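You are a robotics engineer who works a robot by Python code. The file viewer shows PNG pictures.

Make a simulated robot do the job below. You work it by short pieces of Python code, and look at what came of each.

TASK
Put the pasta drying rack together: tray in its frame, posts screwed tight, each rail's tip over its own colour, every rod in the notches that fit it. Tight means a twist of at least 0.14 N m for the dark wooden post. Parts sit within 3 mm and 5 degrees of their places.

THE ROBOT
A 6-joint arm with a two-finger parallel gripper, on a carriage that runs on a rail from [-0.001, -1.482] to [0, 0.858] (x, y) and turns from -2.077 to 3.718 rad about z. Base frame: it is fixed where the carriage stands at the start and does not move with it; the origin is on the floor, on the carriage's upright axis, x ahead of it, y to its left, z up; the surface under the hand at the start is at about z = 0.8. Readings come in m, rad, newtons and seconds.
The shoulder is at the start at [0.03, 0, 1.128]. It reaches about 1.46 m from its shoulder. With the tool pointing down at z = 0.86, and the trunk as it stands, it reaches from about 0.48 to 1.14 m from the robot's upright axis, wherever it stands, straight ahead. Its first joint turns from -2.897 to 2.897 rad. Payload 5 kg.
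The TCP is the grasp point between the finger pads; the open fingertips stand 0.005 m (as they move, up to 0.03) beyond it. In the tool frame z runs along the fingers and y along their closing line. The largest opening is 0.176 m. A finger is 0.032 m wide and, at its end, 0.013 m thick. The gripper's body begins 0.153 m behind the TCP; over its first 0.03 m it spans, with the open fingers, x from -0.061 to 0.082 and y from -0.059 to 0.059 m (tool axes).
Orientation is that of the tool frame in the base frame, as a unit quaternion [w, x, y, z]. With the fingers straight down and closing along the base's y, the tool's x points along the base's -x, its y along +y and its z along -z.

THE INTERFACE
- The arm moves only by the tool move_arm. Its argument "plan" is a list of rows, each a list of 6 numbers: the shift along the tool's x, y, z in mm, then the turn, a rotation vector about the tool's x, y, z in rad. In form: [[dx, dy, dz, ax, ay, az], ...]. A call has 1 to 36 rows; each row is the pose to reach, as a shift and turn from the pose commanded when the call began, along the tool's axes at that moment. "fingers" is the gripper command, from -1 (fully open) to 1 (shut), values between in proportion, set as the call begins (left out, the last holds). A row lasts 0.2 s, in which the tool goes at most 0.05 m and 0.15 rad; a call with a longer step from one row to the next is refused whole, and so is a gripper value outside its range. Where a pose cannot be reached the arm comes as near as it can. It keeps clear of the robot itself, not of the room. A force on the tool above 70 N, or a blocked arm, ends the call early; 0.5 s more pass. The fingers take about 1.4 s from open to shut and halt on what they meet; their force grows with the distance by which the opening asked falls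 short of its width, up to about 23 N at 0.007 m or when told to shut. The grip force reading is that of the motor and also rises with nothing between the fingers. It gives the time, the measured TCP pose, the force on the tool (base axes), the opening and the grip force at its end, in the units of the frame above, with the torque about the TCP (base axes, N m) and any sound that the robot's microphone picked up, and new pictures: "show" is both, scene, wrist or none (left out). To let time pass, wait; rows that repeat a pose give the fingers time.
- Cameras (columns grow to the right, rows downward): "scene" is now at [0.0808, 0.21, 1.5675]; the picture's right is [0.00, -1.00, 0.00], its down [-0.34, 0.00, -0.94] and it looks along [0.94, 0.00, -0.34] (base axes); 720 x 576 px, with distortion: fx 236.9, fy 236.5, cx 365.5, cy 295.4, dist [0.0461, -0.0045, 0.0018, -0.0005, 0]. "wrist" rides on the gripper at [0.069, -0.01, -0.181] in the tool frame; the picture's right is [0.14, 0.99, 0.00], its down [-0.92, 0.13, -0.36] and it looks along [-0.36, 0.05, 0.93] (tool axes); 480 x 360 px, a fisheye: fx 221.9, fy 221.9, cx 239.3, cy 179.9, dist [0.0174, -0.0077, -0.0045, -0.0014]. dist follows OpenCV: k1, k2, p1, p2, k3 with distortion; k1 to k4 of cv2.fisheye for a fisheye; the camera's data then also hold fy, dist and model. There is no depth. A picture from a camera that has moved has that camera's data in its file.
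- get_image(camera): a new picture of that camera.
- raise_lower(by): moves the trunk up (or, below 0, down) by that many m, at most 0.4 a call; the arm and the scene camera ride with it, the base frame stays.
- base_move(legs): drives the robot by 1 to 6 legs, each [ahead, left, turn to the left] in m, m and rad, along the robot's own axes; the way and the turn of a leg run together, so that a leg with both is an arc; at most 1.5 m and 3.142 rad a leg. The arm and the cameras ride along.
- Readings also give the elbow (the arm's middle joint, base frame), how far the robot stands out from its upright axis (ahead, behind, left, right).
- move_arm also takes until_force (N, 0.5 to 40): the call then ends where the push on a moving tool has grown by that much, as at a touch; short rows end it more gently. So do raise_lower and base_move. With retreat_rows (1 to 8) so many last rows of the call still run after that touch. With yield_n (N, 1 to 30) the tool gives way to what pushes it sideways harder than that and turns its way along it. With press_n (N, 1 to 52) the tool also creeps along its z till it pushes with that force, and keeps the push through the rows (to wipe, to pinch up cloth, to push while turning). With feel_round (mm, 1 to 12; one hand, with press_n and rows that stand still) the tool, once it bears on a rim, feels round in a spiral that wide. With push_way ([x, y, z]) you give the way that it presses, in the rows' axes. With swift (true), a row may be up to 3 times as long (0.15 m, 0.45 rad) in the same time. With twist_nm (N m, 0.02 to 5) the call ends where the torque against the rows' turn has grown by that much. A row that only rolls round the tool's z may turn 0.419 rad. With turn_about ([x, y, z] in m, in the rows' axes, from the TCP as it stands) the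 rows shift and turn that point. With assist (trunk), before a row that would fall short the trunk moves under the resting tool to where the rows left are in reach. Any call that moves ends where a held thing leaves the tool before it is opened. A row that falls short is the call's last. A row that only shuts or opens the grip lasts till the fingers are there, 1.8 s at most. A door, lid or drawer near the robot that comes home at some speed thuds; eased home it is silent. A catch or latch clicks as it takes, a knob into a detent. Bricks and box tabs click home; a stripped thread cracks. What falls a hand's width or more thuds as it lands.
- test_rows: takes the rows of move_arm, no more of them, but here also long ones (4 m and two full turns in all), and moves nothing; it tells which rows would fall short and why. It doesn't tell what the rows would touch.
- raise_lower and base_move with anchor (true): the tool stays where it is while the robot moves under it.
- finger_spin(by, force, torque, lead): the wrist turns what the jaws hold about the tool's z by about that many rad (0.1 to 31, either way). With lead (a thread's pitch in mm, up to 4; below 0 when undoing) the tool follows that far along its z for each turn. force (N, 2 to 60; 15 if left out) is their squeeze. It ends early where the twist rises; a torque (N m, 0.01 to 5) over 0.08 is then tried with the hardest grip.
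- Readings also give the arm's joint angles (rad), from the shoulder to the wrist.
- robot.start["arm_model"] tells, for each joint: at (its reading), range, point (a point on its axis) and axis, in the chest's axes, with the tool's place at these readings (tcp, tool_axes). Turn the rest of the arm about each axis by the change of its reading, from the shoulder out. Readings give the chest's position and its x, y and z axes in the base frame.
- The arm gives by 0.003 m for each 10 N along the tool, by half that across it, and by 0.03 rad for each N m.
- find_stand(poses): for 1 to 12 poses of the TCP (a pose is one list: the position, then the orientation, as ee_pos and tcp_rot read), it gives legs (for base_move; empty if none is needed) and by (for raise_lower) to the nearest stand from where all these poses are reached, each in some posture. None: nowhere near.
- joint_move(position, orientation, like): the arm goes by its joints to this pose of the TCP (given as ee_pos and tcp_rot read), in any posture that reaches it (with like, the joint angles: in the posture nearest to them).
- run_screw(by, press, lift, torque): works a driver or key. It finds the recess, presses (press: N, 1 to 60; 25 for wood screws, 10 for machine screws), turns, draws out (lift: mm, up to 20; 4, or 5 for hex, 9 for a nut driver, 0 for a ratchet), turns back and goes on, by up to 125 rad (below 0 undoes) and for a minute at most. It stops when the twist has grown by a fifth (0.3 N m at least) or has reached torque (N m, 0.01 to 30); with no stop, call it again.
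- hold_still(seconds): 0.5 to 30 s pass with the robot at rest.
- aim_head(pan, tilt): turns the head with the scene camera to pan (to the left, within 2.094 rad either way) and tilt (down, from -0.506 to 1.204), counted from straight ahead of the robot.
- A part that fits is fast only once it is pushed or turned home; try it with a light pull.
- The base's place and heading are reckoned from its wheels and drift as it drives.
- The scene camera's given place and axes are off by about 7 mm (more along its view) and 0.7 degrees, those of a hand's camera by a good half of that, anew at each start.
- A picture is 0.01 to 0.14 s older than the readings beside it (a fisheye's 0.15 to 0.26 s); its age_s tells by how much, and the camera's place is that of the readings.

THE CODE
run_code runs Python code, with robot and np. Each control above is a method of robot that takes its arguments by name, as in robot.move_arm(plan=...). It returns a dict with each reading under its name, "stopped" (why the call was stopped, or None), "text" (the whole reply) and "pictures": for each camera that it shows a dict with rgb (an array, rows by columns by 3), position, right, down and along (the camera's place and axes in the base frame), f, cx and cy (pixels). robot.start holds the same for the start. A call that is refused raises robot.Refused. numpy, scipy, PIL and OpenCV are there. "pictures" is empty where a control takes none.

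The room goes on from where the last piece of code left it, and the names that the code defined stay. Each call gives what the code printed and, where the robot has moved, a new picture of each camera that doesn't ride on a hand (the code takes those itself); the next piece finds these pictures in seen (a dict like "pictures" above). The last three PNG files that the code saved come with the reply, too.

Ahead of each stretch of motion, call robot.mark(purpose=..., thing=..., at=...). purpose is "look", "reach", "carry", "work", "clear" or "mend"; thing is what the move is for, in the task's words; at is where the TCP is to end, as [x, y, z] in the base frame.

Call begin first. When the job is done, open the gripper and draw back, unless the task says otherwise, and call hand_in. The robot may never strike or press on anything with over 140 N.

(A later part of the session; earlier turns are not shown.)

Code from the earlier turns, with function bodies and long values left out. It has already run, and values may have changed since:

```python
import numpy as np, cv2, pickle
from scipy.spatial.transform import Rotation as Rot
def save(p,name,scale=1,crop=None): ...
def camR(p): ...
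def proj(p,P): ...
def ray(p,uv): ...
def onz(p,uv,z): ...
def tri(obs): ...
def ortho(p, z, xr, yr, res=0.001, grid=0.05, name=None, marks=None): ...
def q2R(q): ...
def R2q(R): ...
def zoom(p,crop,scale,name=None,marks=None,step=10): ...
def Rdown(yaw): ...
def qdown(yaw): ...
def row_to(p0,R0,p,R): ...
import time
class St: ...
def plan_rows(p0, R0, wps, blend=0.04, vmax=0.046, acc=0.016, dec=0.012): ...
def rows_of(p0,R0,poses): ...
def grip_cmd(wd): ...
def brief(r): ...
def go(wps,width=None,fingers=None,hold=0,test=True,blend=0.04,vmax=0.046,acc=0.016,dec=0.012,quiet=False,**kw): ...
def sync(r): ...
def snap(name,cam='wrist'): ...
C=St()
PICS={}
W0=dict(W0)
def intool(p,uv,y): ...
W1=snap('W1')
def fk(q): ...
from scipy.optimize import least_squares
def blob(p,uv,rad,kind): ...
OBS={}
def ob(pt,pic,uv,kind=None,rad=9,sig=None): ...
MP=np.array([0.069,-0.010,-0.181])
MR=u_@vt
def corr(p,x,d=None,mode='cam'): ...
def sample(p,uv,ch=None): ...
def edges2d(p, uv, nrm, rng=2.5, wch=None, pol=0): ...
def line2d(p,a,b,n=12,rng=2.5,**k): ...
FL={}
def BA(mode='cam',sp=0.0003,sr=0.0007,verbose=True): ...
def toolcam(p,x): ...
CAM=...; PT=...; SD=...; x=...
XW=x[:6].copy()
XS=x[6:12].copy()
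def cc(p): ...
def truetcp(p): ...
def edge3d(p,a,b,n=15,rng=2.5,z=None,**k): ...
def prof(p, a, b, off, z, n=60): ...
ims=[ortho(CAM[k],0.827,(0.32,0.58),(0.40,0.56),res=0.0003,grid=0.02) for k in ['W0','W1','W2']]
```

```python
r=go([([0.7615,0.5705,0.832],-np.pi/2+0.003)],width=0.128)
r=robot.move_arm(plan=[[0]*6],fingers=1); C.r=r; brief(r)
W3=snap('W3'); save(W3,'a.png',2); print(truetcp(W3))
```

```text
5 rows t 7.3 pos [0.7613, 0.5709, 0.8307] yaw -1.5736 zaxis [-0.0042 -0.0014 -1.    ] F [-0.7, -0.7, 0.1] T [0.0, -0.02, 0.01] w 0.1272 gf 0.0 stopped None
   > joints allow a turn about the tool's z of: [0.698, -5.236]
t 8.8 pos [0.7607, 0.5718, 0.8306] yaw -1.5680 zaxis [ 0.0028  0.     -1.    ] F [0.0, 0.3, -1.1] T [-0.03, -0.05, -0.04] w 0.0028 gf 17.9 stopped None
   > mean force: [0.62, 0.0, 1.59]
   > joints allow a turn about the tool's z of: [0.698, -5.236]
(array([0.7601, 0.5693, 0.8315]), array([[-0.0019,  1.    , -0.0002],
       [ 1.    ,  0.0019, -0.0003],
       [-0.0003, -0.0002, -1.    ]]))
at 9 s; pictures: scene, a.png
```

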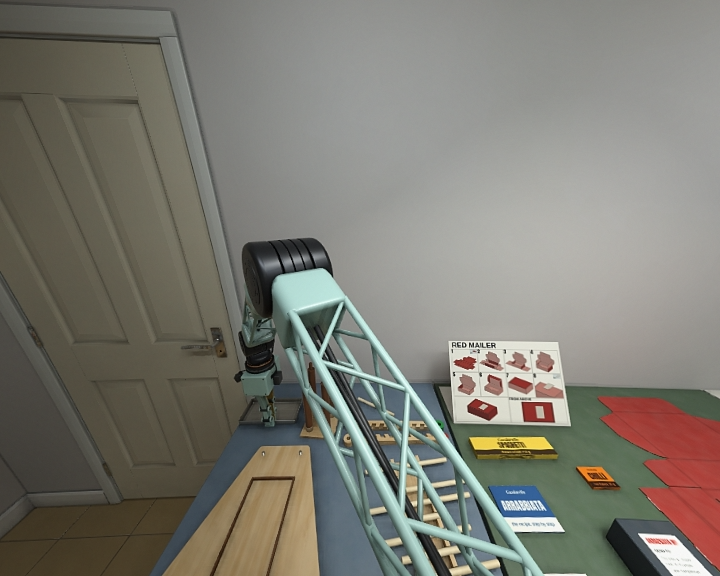

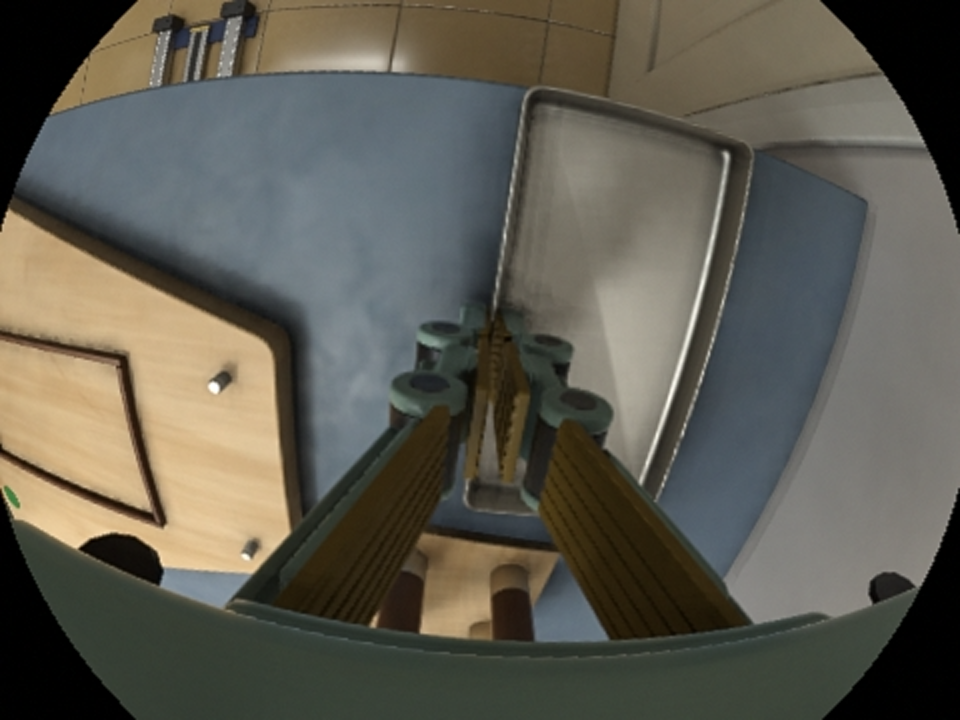

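```python
zoom(W3,(200,130,300,270),8,'a.png')
c3=cc(W3)
ortho(c3,0.819,(0.72,0.92),(0.43,0.72),res=0.0003,grid=0.02,name='b.png')
zoom(W3,(0,140,170,300),6,'c.png')
t=toolcam(W3,XW); print(t['position'])
for z in [0,0.005,0.01,0.015,0.02,0.025,0.03]: print(z,proj(t,[0.0155,0.003,z]),proj(t,[0.0155,-0.003,z]),proj(t,[-0.0155,0.0014,z]))
```

```text
[ 0.066  -0.0134 -0.1778]
0 [250.5824 160.2189] [243.4658 159.2795] [243.4592 193.4527]
0.005 [250.2997 158.5738] [243.3605 157.6554] [243.3633 191.1195]
0.01 [250.0304 157.0096] [243.2602 156.1115] [243.2715 188.8901]
0.015 [249.7736 155.5207] [243.1646 154.6421] [243.1834 186.7579]
0.02 [249.5286 154.1019] [243.0734 153.2421] [243.0989 184.7172]
0.025 [249.2944 152.7484] [242.9862 151.9067] [243.0177 182.7625]
0.03 [249.0704 151.4559] [242.9029 150.6317] [242.9398 180.8887]
at 9 s; pictures: a.png, b.png, c.png
```

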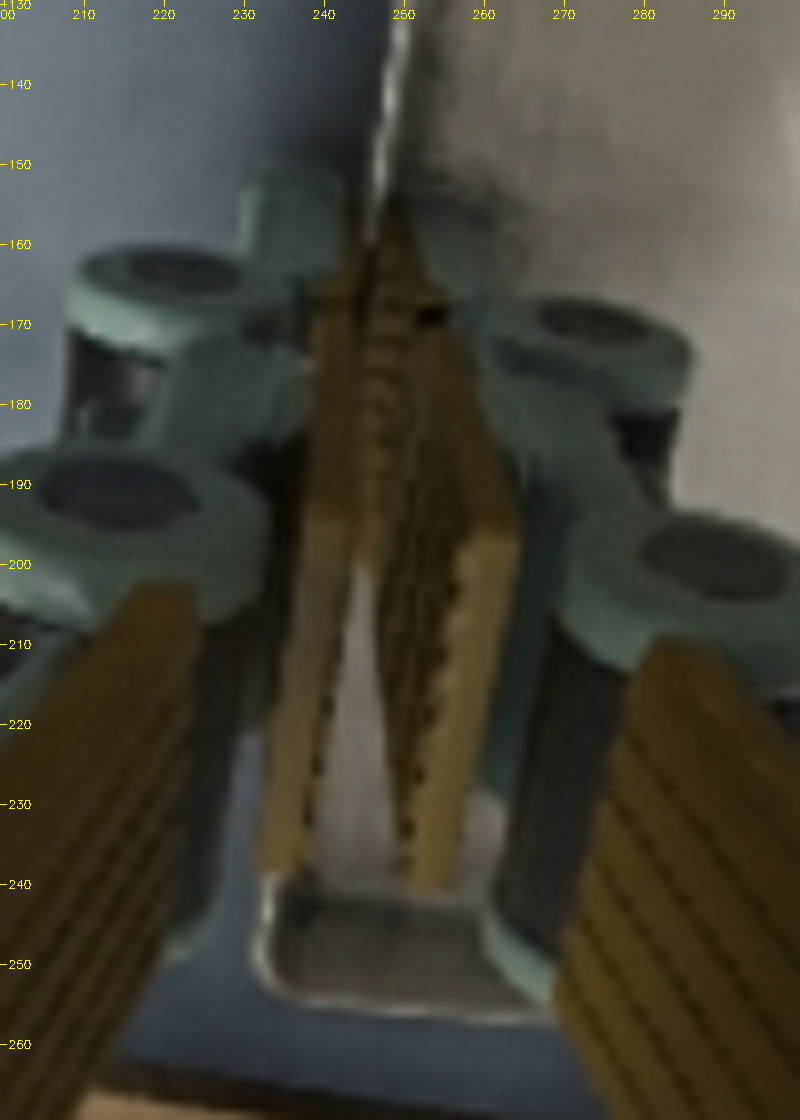

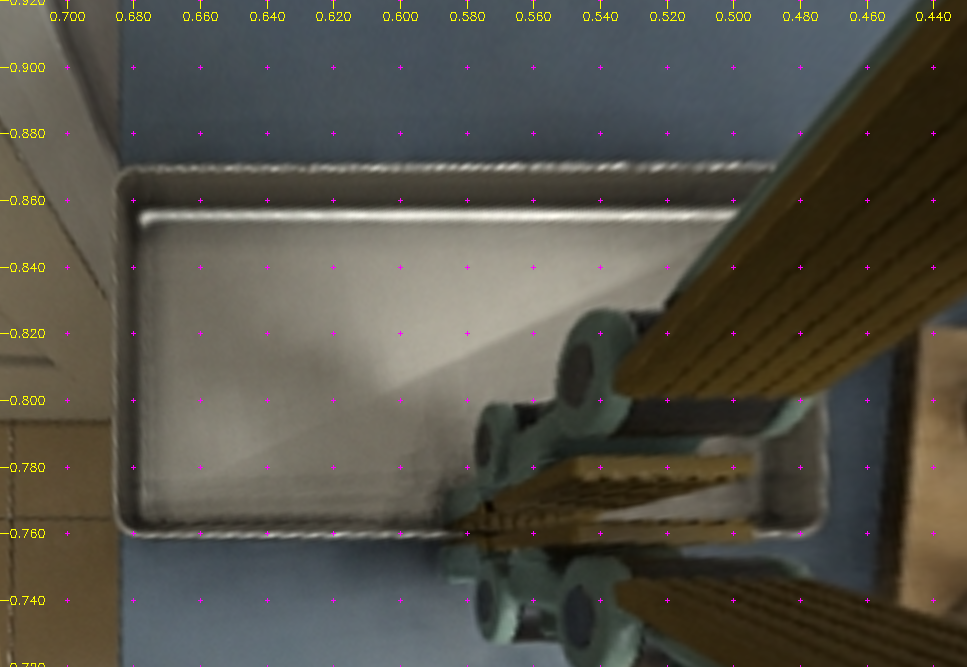

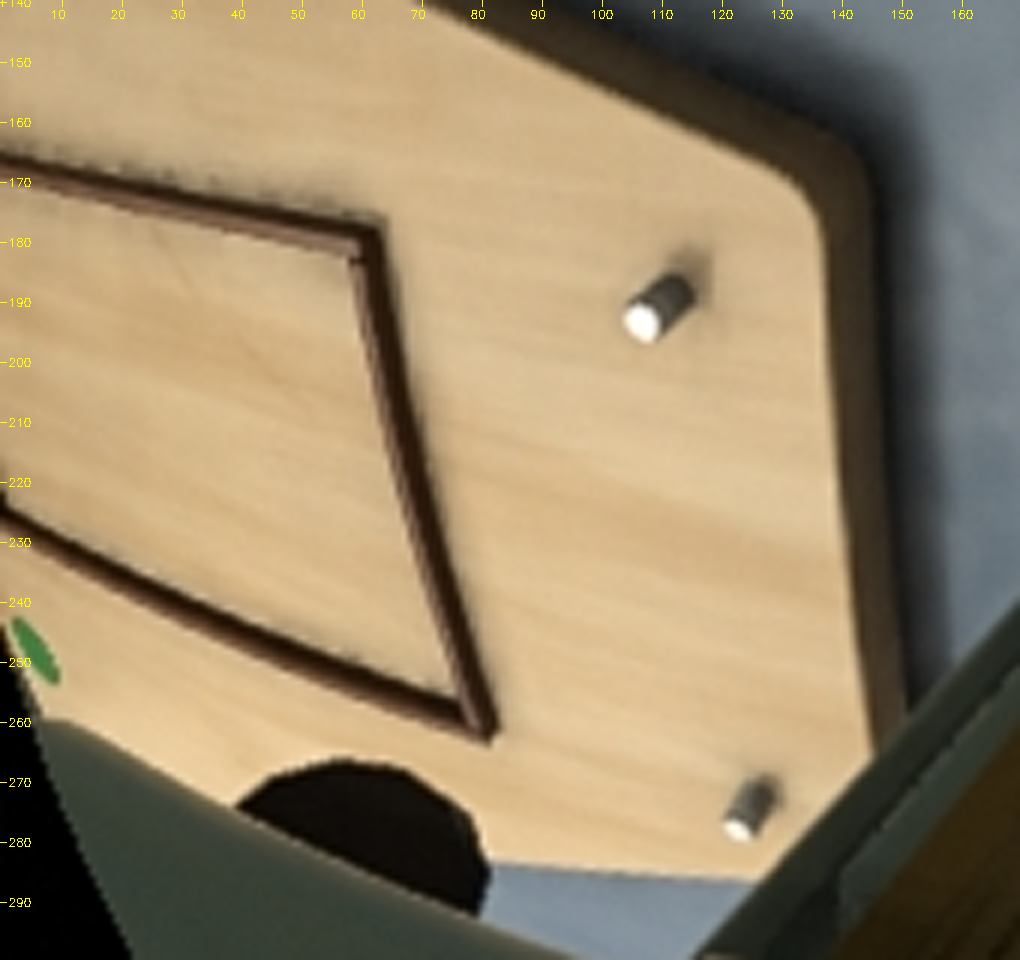

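```python
robot.mark(purpose='carry',thing='tray',at=[0.46,0.4255,0.853])
r=go([(C.p+[0,0,0.02],C.R),(C.p+[-0.01,-0.004,0.045],C.R)],acc=0.008)
W4=snap('W4'); save(W4,'a.png',2); print(truetcp(W4))
d=cv2.addWeighted(W3['rgb'],0.5,W4['rgb'],0.5,0); save(d,'b.png',2)
```

```text
5 rows t 10.2 pos [0.7512, 0.5672, 0.8758] yaw -1.5680 zaxis [-0.0028  0.0028 -1.    ] F [0.5, 0.0, -1.8] T [-0.03, 0.07, -0.04] w 0.0028 gf 17.6 stopped None
   > joints allow a turn about the tool's z of: [0.698, -5.236]
(array([0.7515, 0.5661, 0.875 ]), array([[-0.0039,  1.    , -0.003 ],
       [ 1.    ,  0.0039,  0.0008],
       [ 0.0008, -0.003 , -1.    ]]))
at 10 s; pictures: scene, a.png, b.png
```

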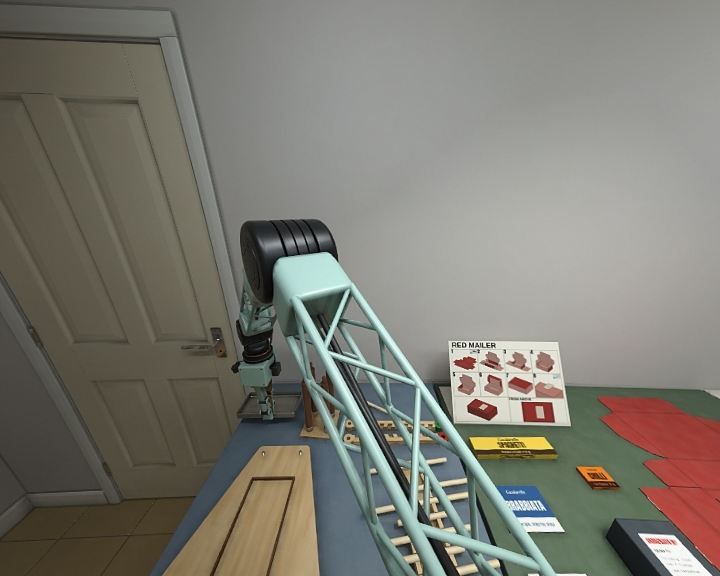

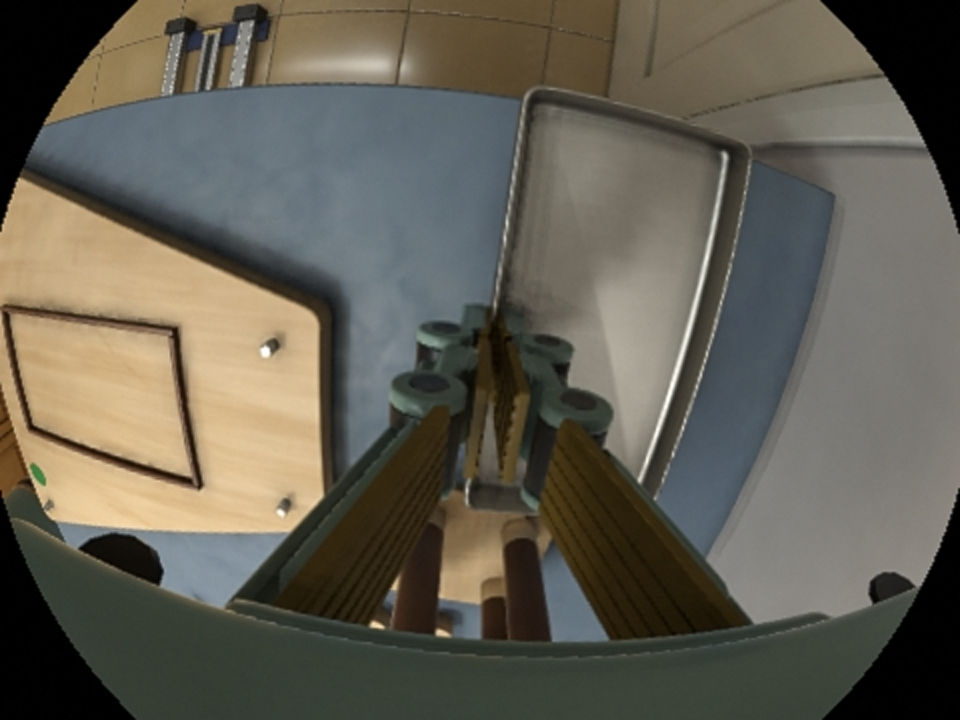

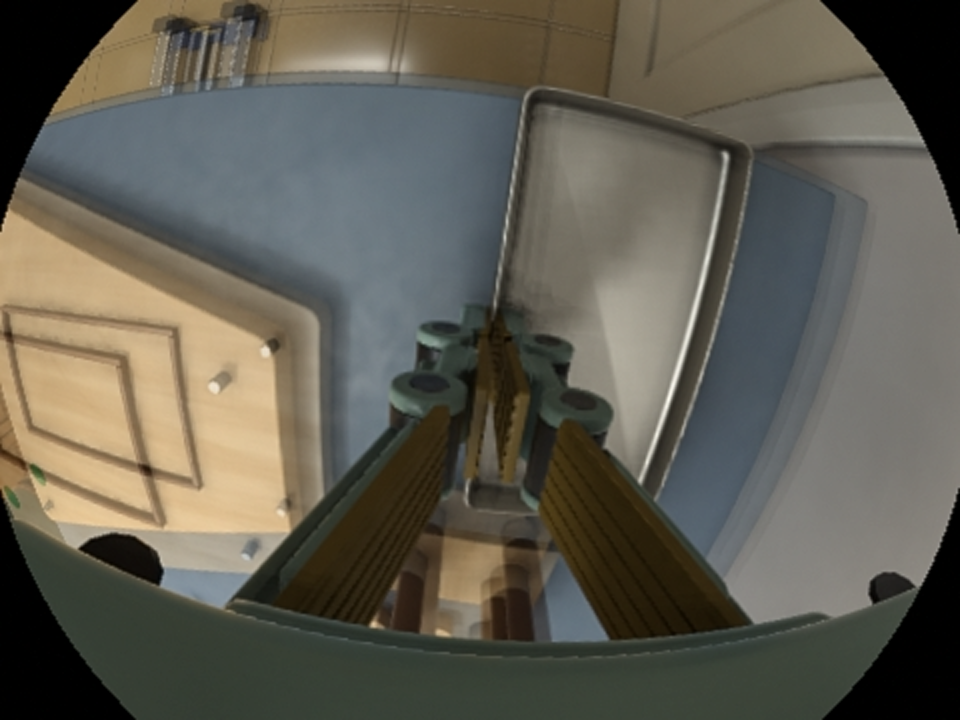

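```python
r=go([([0.70,0.563,0.895],-np.pi/2),([0.60,0.54,0.90],-1.15),([0.47,0.435,0.895],-0.05),([0.4595,0.425,0.872],0.0)],blend=[0.04,0.06,0.025],vmax=0.04,acc=0.01,dec=0.008)
W5=snap('W5'); save(W5,'a.png',2); print(truetcp(W5))
ortho(cc(W5),0.827,(0.28,0.68),(0.28,0.68),res=0.0004,grid=0.02,name='b.png');
```

```text
19 rows t 14.3 pos [0.4606, 0.4267, 0.8707] yaw -0.0020 zaxis [-0.    -0.002 -1.   ] F [-0.4, -0.6, -2.1] T [-0.08, 0.01, 0.01] w 0.0028 gf 17.9 stopped None
   > joints allow a turn about the tool's z of: [2.269, -3.665]
(array([0.4601, 0.426 , 0.8714]), array([[-1.    ,  0.0025,  0.0038],
       [ 0.0025,  1.    , -0.0036],
       [-0.0038, -0.0036, -1.    ]]))
at 14 s; pictures: scene, a.png, b.png
```

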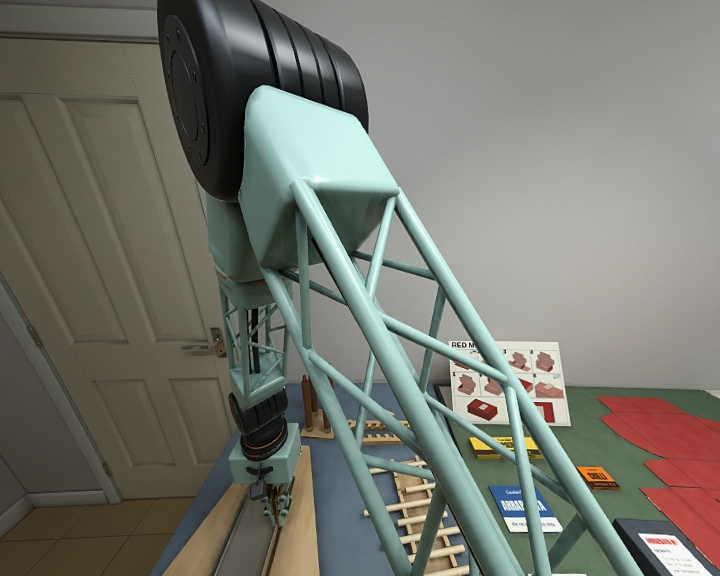

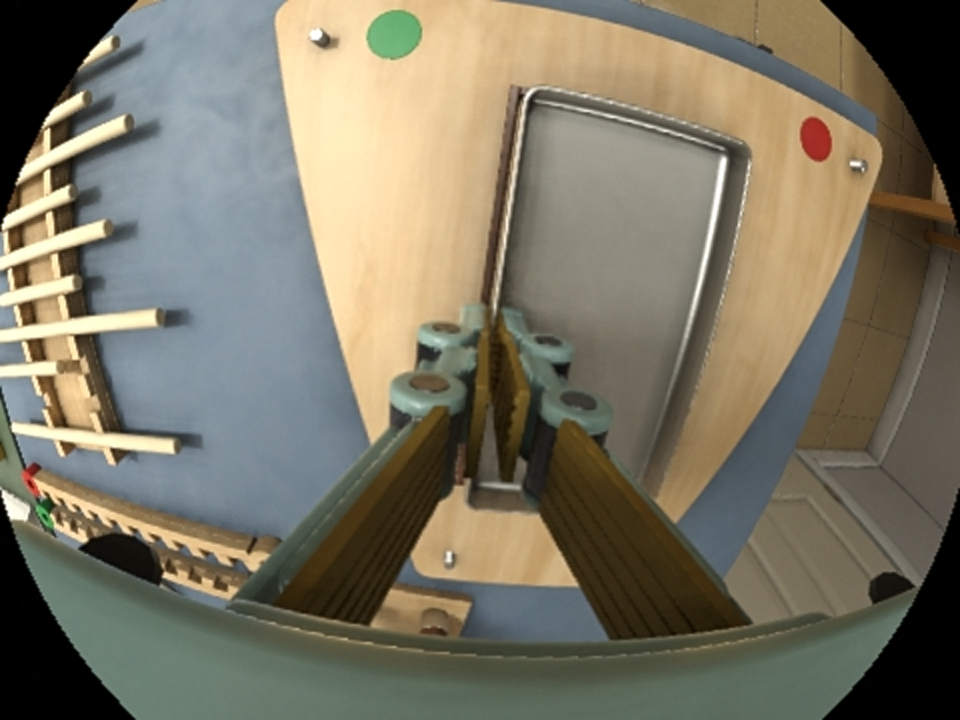

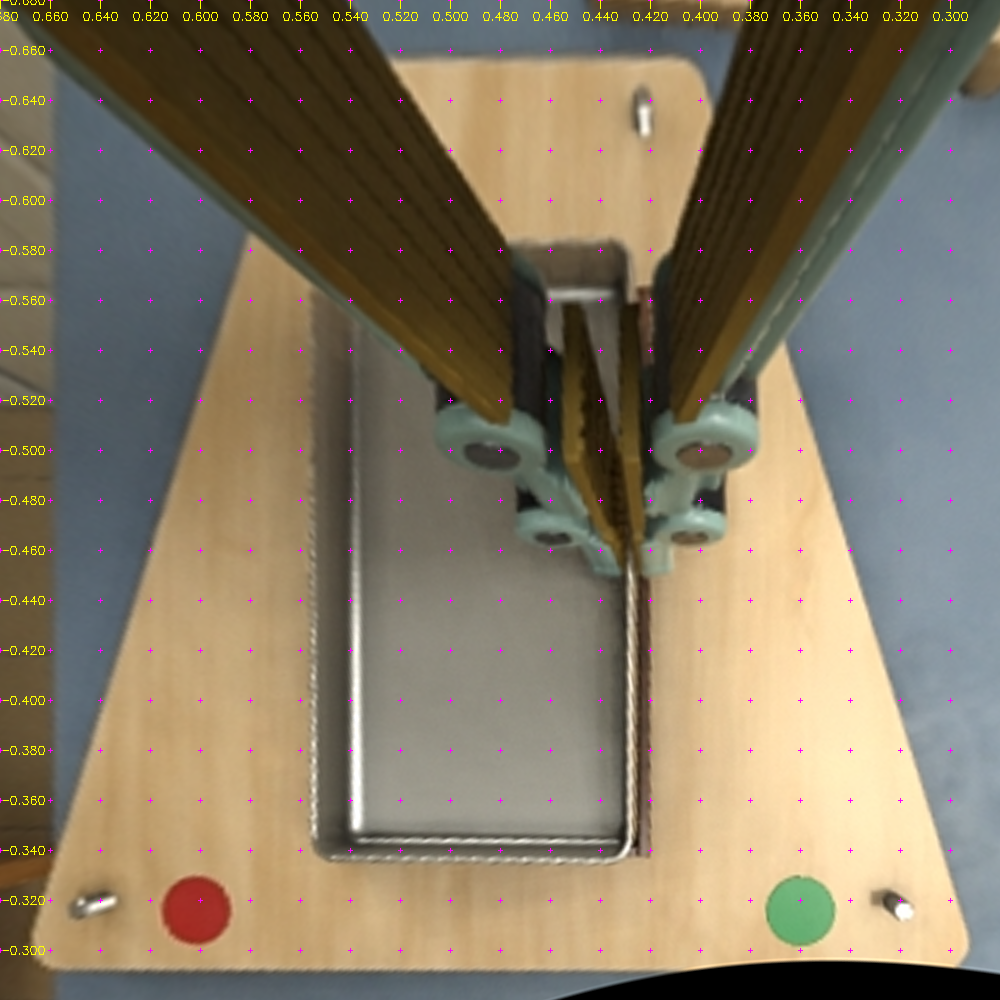

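```python
ob('red','W5',(408,69.5),'red',16);ob('green','W5',(197,17),'green',17)
ob('green','W3',(5.5,248),'green',8);ob('green','W4',(18.7,237),'green',8)
ob('sNR','W5',(157.3,17.5),'bright',6,0.3);ob('sFL','W3',(106.7,193.3),'bright',7,0.3);ob('sFR','W3',(123,277.7),'bright',6,0.3)
ob('sFL','W4',(132,175.5),'bright',6,0.3);ob('sFR','W4',(140,256),'bright',5,0.3);ob('sFR','W2',(143,247.2),'bright',5,0.3)
ob('tFL','W3',(433.5,100.7),sig=0.7);ob('tFL','W4',(417,97.3),sig=0.7)
for k in ['fNL','fNR','fFL','fFR']:
    for pc in list(PICS):
        if (k,pc) in OBS: OBS[(k,pc)]=(OBS[(k,pc)][0],1.0)
x,PT,CAM,SD=BA('cam'); XW=x[:6].copy(); XS=x[6:12].copy()
for n in PT: print(n,PT[n],SD[n])
print(x[12:12+6*7].reshape(-1,6))
t5,R5=truetcp(W5)
zr=0.819+t5[2]-0.8315
a=ortho(CAM['W5'],zr,(0.32,0.58),(0.40,0.56),res=0.0003,grid=0.01)
b=ortho(CAM['W5'],0.828,(0.32,0.58),(0.40,0.56),res=0.0003,grid=0.01)
c=ortho(CAM['W4'],0.828,(0.32,0.58),(0.40,0.56),res=0.0003,grid=0.01)
save(np.hstack([a,b,c]),'a.png')
```

```text
red W5 (408, 69.5) [407.5536  69.1731]
green W5 (197, 17) [196.7218  16.7425]
green W3 (5.5, 248) [  5.4138 248.0499]
green W4 (18.7, 237) [ 18.6189 236.7528]
sNR W5 (157.3, 17.5) [157.3262  16.6999]
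sFL W3 (106.7, 193.3) [106.4783 193.4237]
sFR W3 (123, 277.7) [122.3241 278.1488]
sFL W4 (132, 175.5) [132.1922 175.5047]
sFR W4 (140, 256) [139.891  256.0685]
sFR W2 (143, 247.2) [142.7716 247.5982]
cam cost 57.71389623552322 n 215
wrist [-0.0034  0.0011  0.004   0.0053  0.0041 -0.0082] [0.0004 0.0013 0.0028 0.0019 0.0019 0.0017]
scene [-0.0072 -0.0004  0.0029  0.0068 -0.0033  0.0015]
pad ['W0', 'W1'] [0.0151 0.0019 0.0129] [0.0006 0.003  0.0031]
A [0.7312 0.4174 1.0449] [0.0014 0.0011 0.0034]
B [0.7252 0.3515 1.0445] [0.0013 0.0013 0.0034]
C [0.7966 0.4115 1.0452] [0.0018 0.0011 0.0035]
D [0.7902 0.3457 1.0456] [0.0017 0.0013 0.0034]
fFL [0.5605 0.5402 0.8264] [0.0015 0.0013 0.0041]
fFR [0.5601 0.4226 0.8304] [0.002  0.0029 0.0088]
fNL [0.3421 0.5408 0.8307] [0.0024 0.0015 0.0044]
fNR [0.3423 0.4229 0.8321] [0.0023 0.0019 0.0045]
gh [0.7445 0.2735 0.8223] [0.0009 0.001  0.0035]
green [0.3169 0.361  0.8295] [0.001  0.0008 0.0033]
gt [ 0.7415 -0.0522  0.8244] [0.0023 0.0031 0.0046]
hFL [0.8255 0.4359 0.8109] [0.0012 0.0014 0.0038]
hNL [0.7065 0.4462 0.8108] [0.0007 0.001  0.0035]
hNR [0.6953 0.3269 0.8116] [0.0008 0.0012 0.0035]
red [0.3165 0.6031 0.8252] [0.0009 0.0008 0.0031]
rh [0.6865 0.2731 0.8222] [0.0007 0.0009 0.0034]
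rt [ 0.6946 -0.0534  0.8223] [0.0024 0.003  0.0048]
sFL [0.6312 0.5384 0.8387] [0.0007 0.0007 0.0032]
sFR [0.6311 0.4221 0.8394] [0.0006 0.0009 0.0032]
sNR [0.319  0.3231 0.8369] [0.0014 0.0015 0.0044]
tFL [0.9692 0.686  0.81  ] [0.0096 0.0025 0.0101]
[[ 0.      0.     -0.     -0.      0.     -0.    ]
 [ 0.0001  0.0002 -0.      0.0012 -0.0005  0.    ]
 [-0.0003 -0.0002  0.0001 -0.0009  0.0014 -0.0003]
 [-0.0001 -0.0001  0.0009 -0.0038  0.0024  0.0001]
 [ 0.0001  0.0002 -0.0001  0.0005 -0.0005 -0.0001]
 [ 0.      0.0002 -0.0007  0.0008 -0.0006 -0.0005]
 [ 0.0001 -0.0002  0.0001 -0.0001 -0.0001  0.0002]]
at 14 s; pictures: a.png
```

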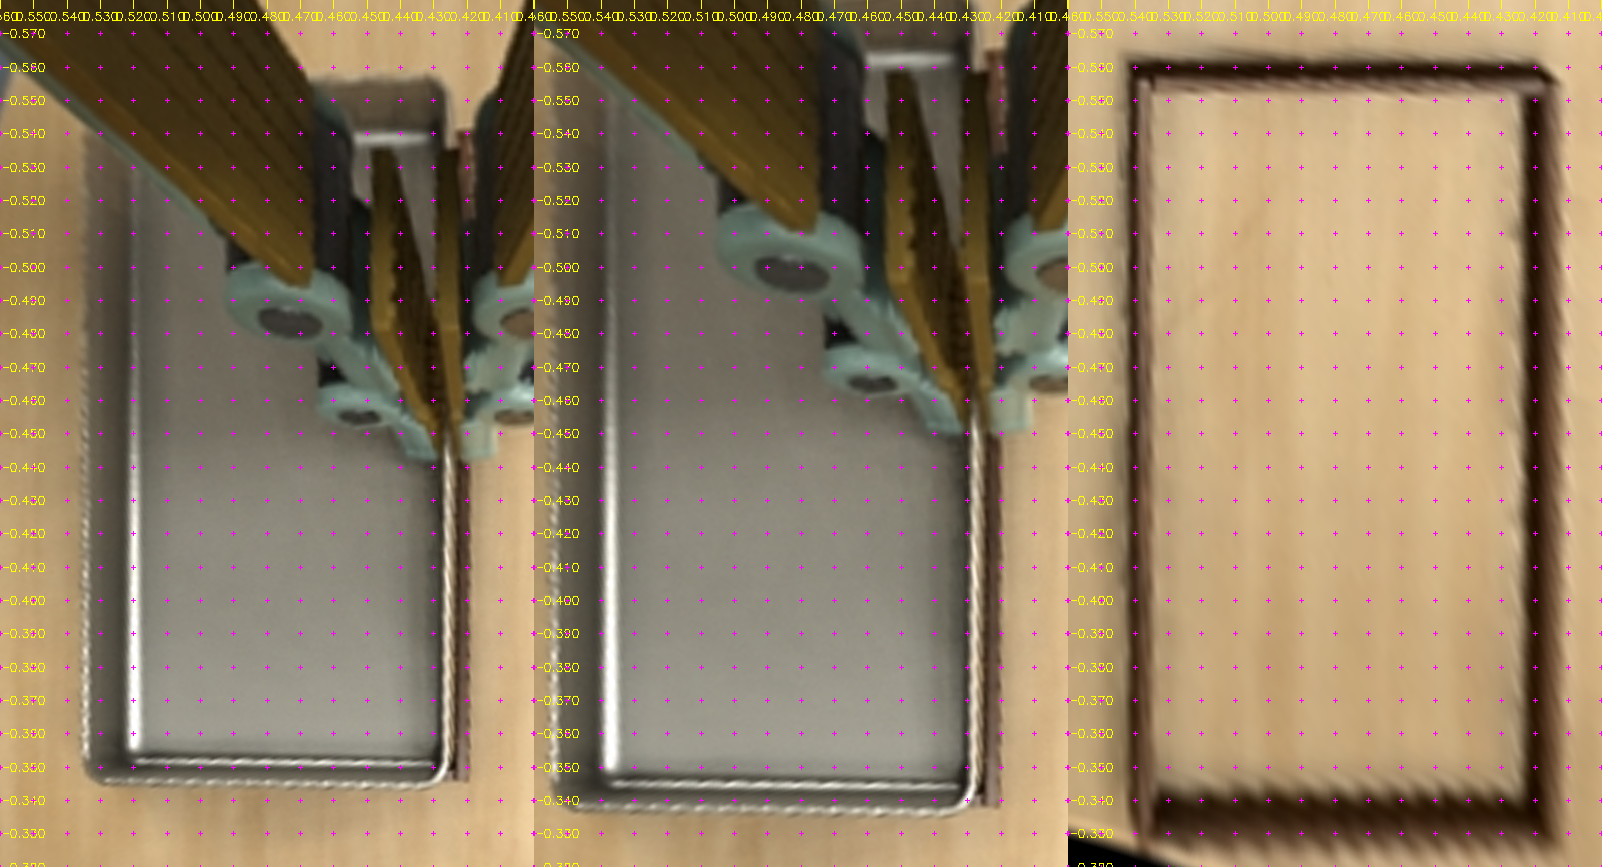

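```python
r=go([([0.4603,0.4254,0.846],0.003)],vmax=0.004,acc=0.004,dec=0.004,until_force=4)
W6=snap('W6'); print(truetcp(W6)); save(W6,'a.png',2)
ortho(cc(W6),0.83,(0.32,0.58),(0.40,0.56),res=0.0003,grid=0.01,name='b.png');
```

```text
8 rows t 15.6 pos [0.4586, 0.4265, 0.8629] yaw -0.0040 zaxis [-0.002 -0.002 -1.   ] F [1.5, 0.4, -2.5] T [-0.05, -0.02, -0.06] w 0.0028 gf 17.5 stopped stopped in row 4: the force on the tool changed by as much as was asked; the commanded pose now lies on the row's line, as far along as the tool got
   > joints allow a turn about the tool's z of: [2.269, -3.665]
   > stopped in row 4: the force on the tool changed by as much as was asked; the commanded pose now lies on the row's line, as far along as the tool got
(array([0.4607, 0.4266, 0.8639]), array([[-1.    ,  0.0061,  0.0006],
       [ 0.0061,  1.    , -0.0022],
       [-0.0006, -0.0022, -1.    ]]))
at 16 s; pictures: scene, a.png, b.png
```

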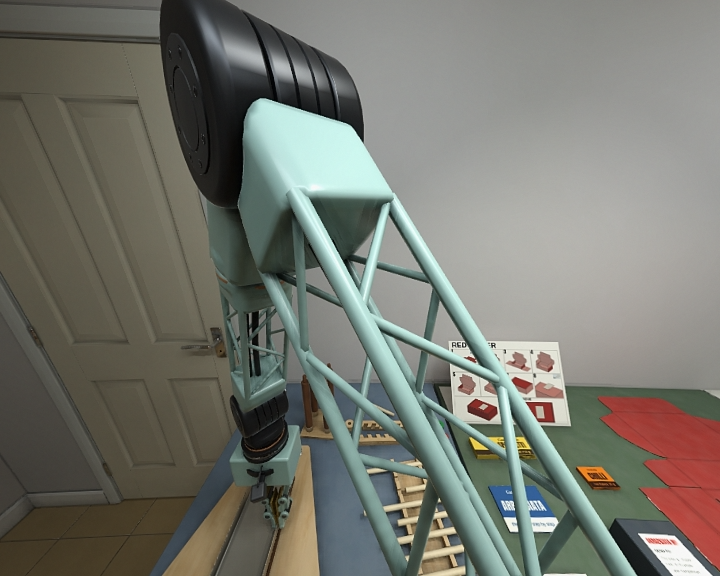

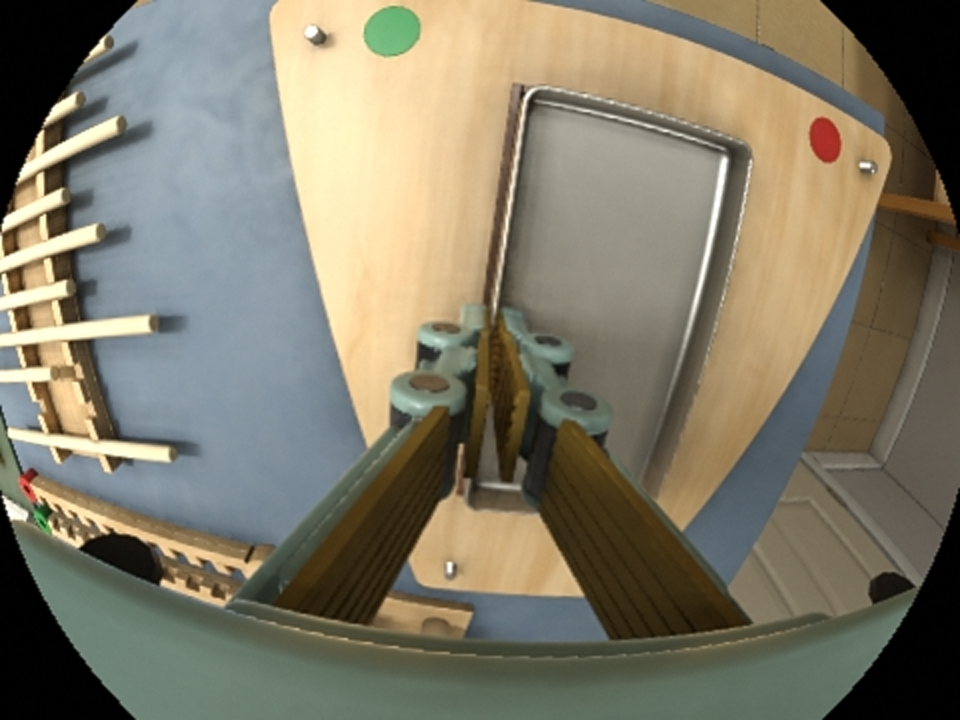

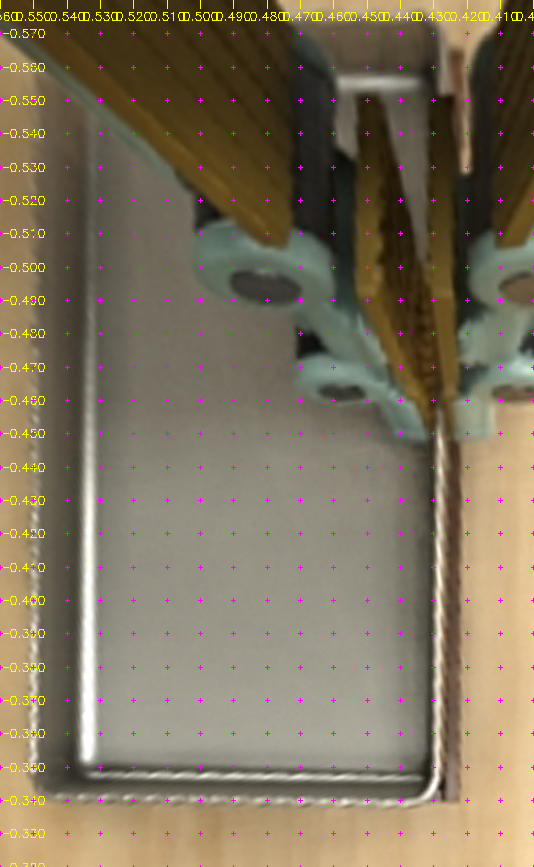

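```python
c5=cc(W5); c6=cc(W6)
for nm,uv5,uv6,k,rad in [('red',(408,69.5),(412.5,70),'red',16),('green',(197,17),(196,15.5),'green',17),('sNR',(157.3,17),(155.3,16),'bright',6)]:
    a=blob(W5,uv5,rad,k); b=blob(W6,uv6,rad,k); z=PT[nm][2]; print(nm,onz(c5,a,z),onz(c6,b,z))
a=ortho(c5,0.825,(0.28,0.72),(0.0,0.68),res=0.0006,grid=0); b=ortho(c6,0.825,(0.28,0.72),(0.0,0.68),res=0.0006,grid=0)
d=np.dstack([a.mean(-1),b.mean(-1),b.mean(-1)]).astype(np.uint8); save(d,'a.png')
a=zoom(W5,(215,30,285,170),6); b=zoom(W6,(215,30,285,170),6); save(np.hstack([a,b]),'b.png')
a=zoom(W5,(205,205,285,300),7); b=zoom(W6,(205,205,285,300),7); save(np.hstack([a,b]),'c.png')
print(C.r['text'])
```

```text
red [0.3166 0.6033 0.8252] [0.3176 0.6063 0.8252]
green [0.3168 0.3615 0.8295] [0.3178 0.363  0.8295]
sNR [0.3188 0.3233 0.8369] [0.3197 0.3247 0.8369]
time: 15.6
ee_pos: [0.4586, 0.4265, 0.8629]
tcp_rot: [-0.001, 0.002, 1.0, -0.001]
force: [1.5, 0.4, -2.5]
ft_torque: [-0.05, -0.02, -0.06]
gripper_width: 0.0028
gripper_force: 17.5
joint angles: [-0.782, 0.623, 0.0, 2.199, -0.003, 0.321, 0.789]
elbow: [0.3247, 0.2935, 1.627]
joints allow a turn about the tool's z of: [2.269, -3.665]
trunk travel left (down, up): [-0.095, 0.255]
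robot x, y, heading: [-0.0016, 0.0017, 0.004]
stands out: [0.53, 0.247, 1.088, 1.712]
chest position: [-0.0002, 0.0005, 1.1283]
chest axes: [[1.0, 0.0, -0.0001], [0.0, 1.0, 0.0], [0.0001, 0.0, 1.0]]
head pan, tilt: [0.0, 0.351]
stopped in row 4: the force on the tool changed by as much as was asked; the commanded pose now lies on the row's line, as far along as the tool got
at 16 s; pictures: a.png, b.png, c.png
```

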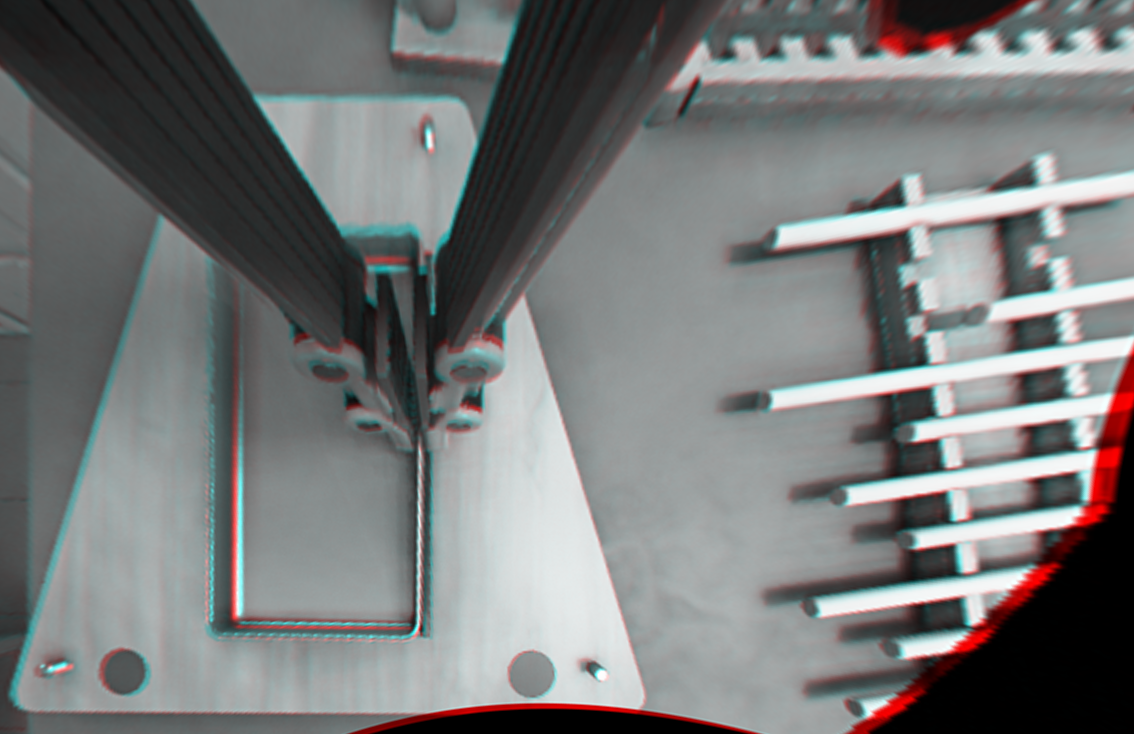

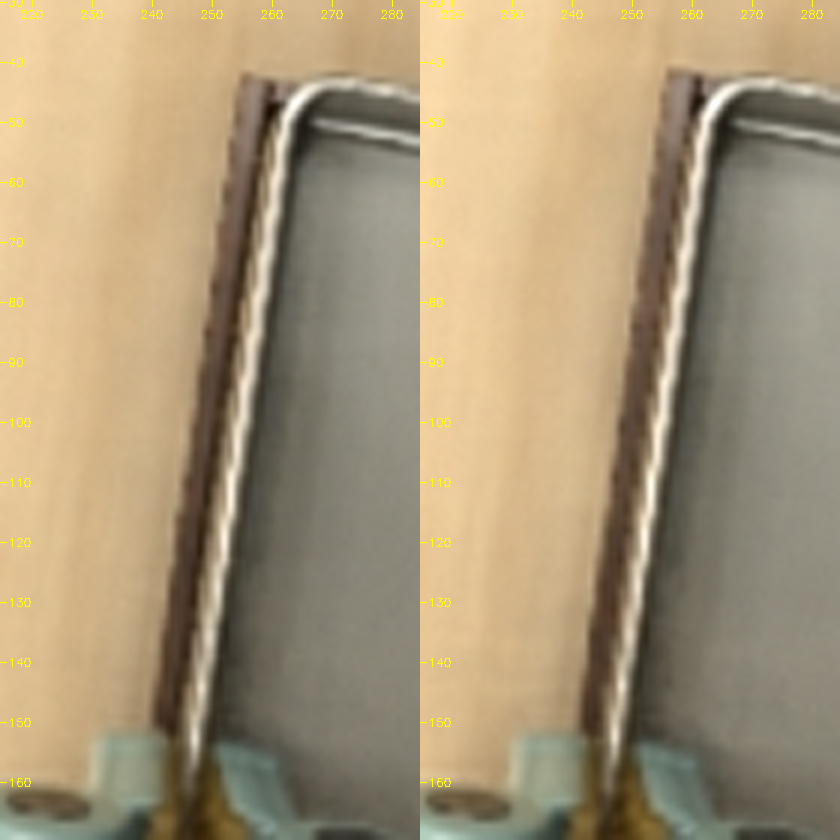

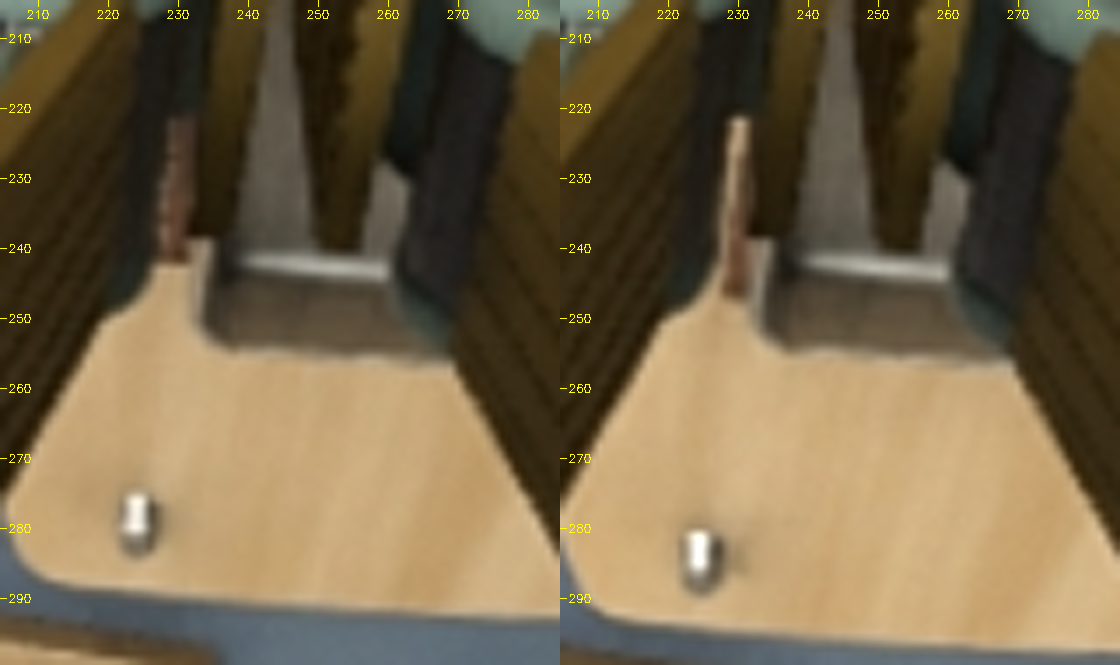

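```python
src5=r'''
def go(wps,width=None,fingers=None,hold=0,test=True,blend=0.04,vmax=0.046,acc=0.016,dec=0.012,quiet=False,**kw):
    wps=[(np.array(p,float),(Rdown(R) if np.isscalar(R) else R)) for p,R in wps]
    poses=plan_rows(C.p,C.R,wps,blend,vmax,acc,dec)
    poses+= [poses[-1]]*hold
    return run(poses,width,fingers,test,quiet,**kw)
def run(poses,width=None,fingers=None,test=True,quiet=False,**kw):
    rows=rows_of(C.p,C.R,poses)
    assert len(rows)<=36,len(rows)
    if test:
        t=robot.test_rows(plan=rows)['text']
        if 'every row' not in t: raise RuntimeError(t)
    if width is not None: fingers=grip_cmd(width)
    if fingers is not None: kw['fingers']=fingers
    r=robot.move_arm(plan=rows,**kw); C.r=r
    if r['stopped']:
        m=np.array(r['ee_pos'])-C.off; pl=[(C.p,C.R)]+poses; best=None
        for (a,Ra),(b,Rb) in zip(pl[:-1],pl[1:]):
            t=np.clip((m-a)@(b-a)/max((b-a)@(b-a),1e-12),0,1); q=a+t*(b-a); d=np.linalg.norm(q-m)
            if best is None or d<best[0]: best=(d,q,Ra if t<0.5 else Rb)
        C.p,C.R=best[1],best[2]
    else: C.p,C.R=poses[-1]
    if not quiet: print(len(rows),'rows',end=' '); brief(r)
    return r
def brief(r):
    R=q2R(r['tcp_rot']); yaw=np.arctan2(-R[0,1],R[1,1])
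    print('t',r['time'],'pos',r['ee_pos'],'yaw %.4f'%yaw,'zaxis',np.round(R[:2,2],4),'F',r['force'],'T',r['ft_torque'],'w',r['gripper_width'],'gf',r['gripper_force'],'stopped' if r['stopped'] else '')
    known=('time:','ee_pos','tcp_rot','force:','ft_torque','gripper_','joint angles','elbow','trunk travel','robot x','stands out','chest ','head pan','joints allow')
    for l in r['text'].split('\n'):
        if not l.startswith(known): print('   >',l)
def snap(name,cam='wrist'):
    time.sleep(0.35)
    p=dict(robot.get_image(camera=cam)['pictures'][cam])
    p['tcp']=np.array(C.r['ee_pos']); p['tR']=q2R(C.r['tcp_rot']); p['w']=C.r['gripper_width']; p['cam']=cam; p['stand']=C.stand
    p['cp']=C.p.copy(); p['cR']=C.R.copy(); p['q']=C.r['joint angles']; p['chest']=C.r['chest position']; p['chax']=C.r['chest axes']
    PICS[name]=p; pickle.dump(PICS,open('pics.pkl','wb'))
    return p
def grip(width=None,fingers=None):
    r=robot.move_arm(plan=[[0]*6],fingers=grip_cmd(width) if fingers is None else fingers); C.r=r; brief(r); return r
'''
open('lib.py','a').write(src5); exec(src5)
C.off=np.array([-0.0003,0.0007,-0.0012])
for k,(p_,y_) in {'W0':([0.4604,0.5021,1.1901],0),'W1':([0.62,0.555,1.10],-0.85),'W2':([0.76,0.575,0.90],-np.pi/2),'W3':([0.7615,0.5705,0.832],-np.pi/2+0.003),'W4':([0.7515,0.5665,0.877],-np.pi/2+0.003),'W5':([0.4595,0.425,0.872],0),'W6':([0.4597,0.4251,0.8645],0.001)}.items():
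    PICS[k]['cp']=np.array(p_); PICS[k]['cR']=Rdown(y_)
C.p=PICS['W6']['cp'].copy(); C.R=Rdown(0.001)
r=go([(C.p+[0.002,0.0018,0],-0.002),(C.p+[0.002,0.0018,-0.016],-0.002)],blend=0.0005,vmax=0.003,acc=0.003,dec=0.003,until_force=4)
W7=snap('W7'); print(truetcp(W7)[0],C.p); save(W7,'a.png',2)
ortho(cc(W7),0.83,(0.32,0.58),(0.40,0.56),res=0.0003,grid=0.01,name='b.png');
```

```text
7 rows t 16.7 pos [0.461, 0.4272, 0.8633] yaw -0.0020 zaxis [-0.002 -0.004] F [0.0, 0.2, -2.3] T [-0.08, -0.01, 0.0] w 0.0028 gf 17.9 stopped
   > stopped in row 3: the force on the tool changed by as much as was asked; the commanded pose now lies on the row's line, as far along as the tool got
[0.4627 0.4264 0.8637] [0.4613 0.4265 0.8645]
at 17 s; pictures: scene, a.png, b.png
```

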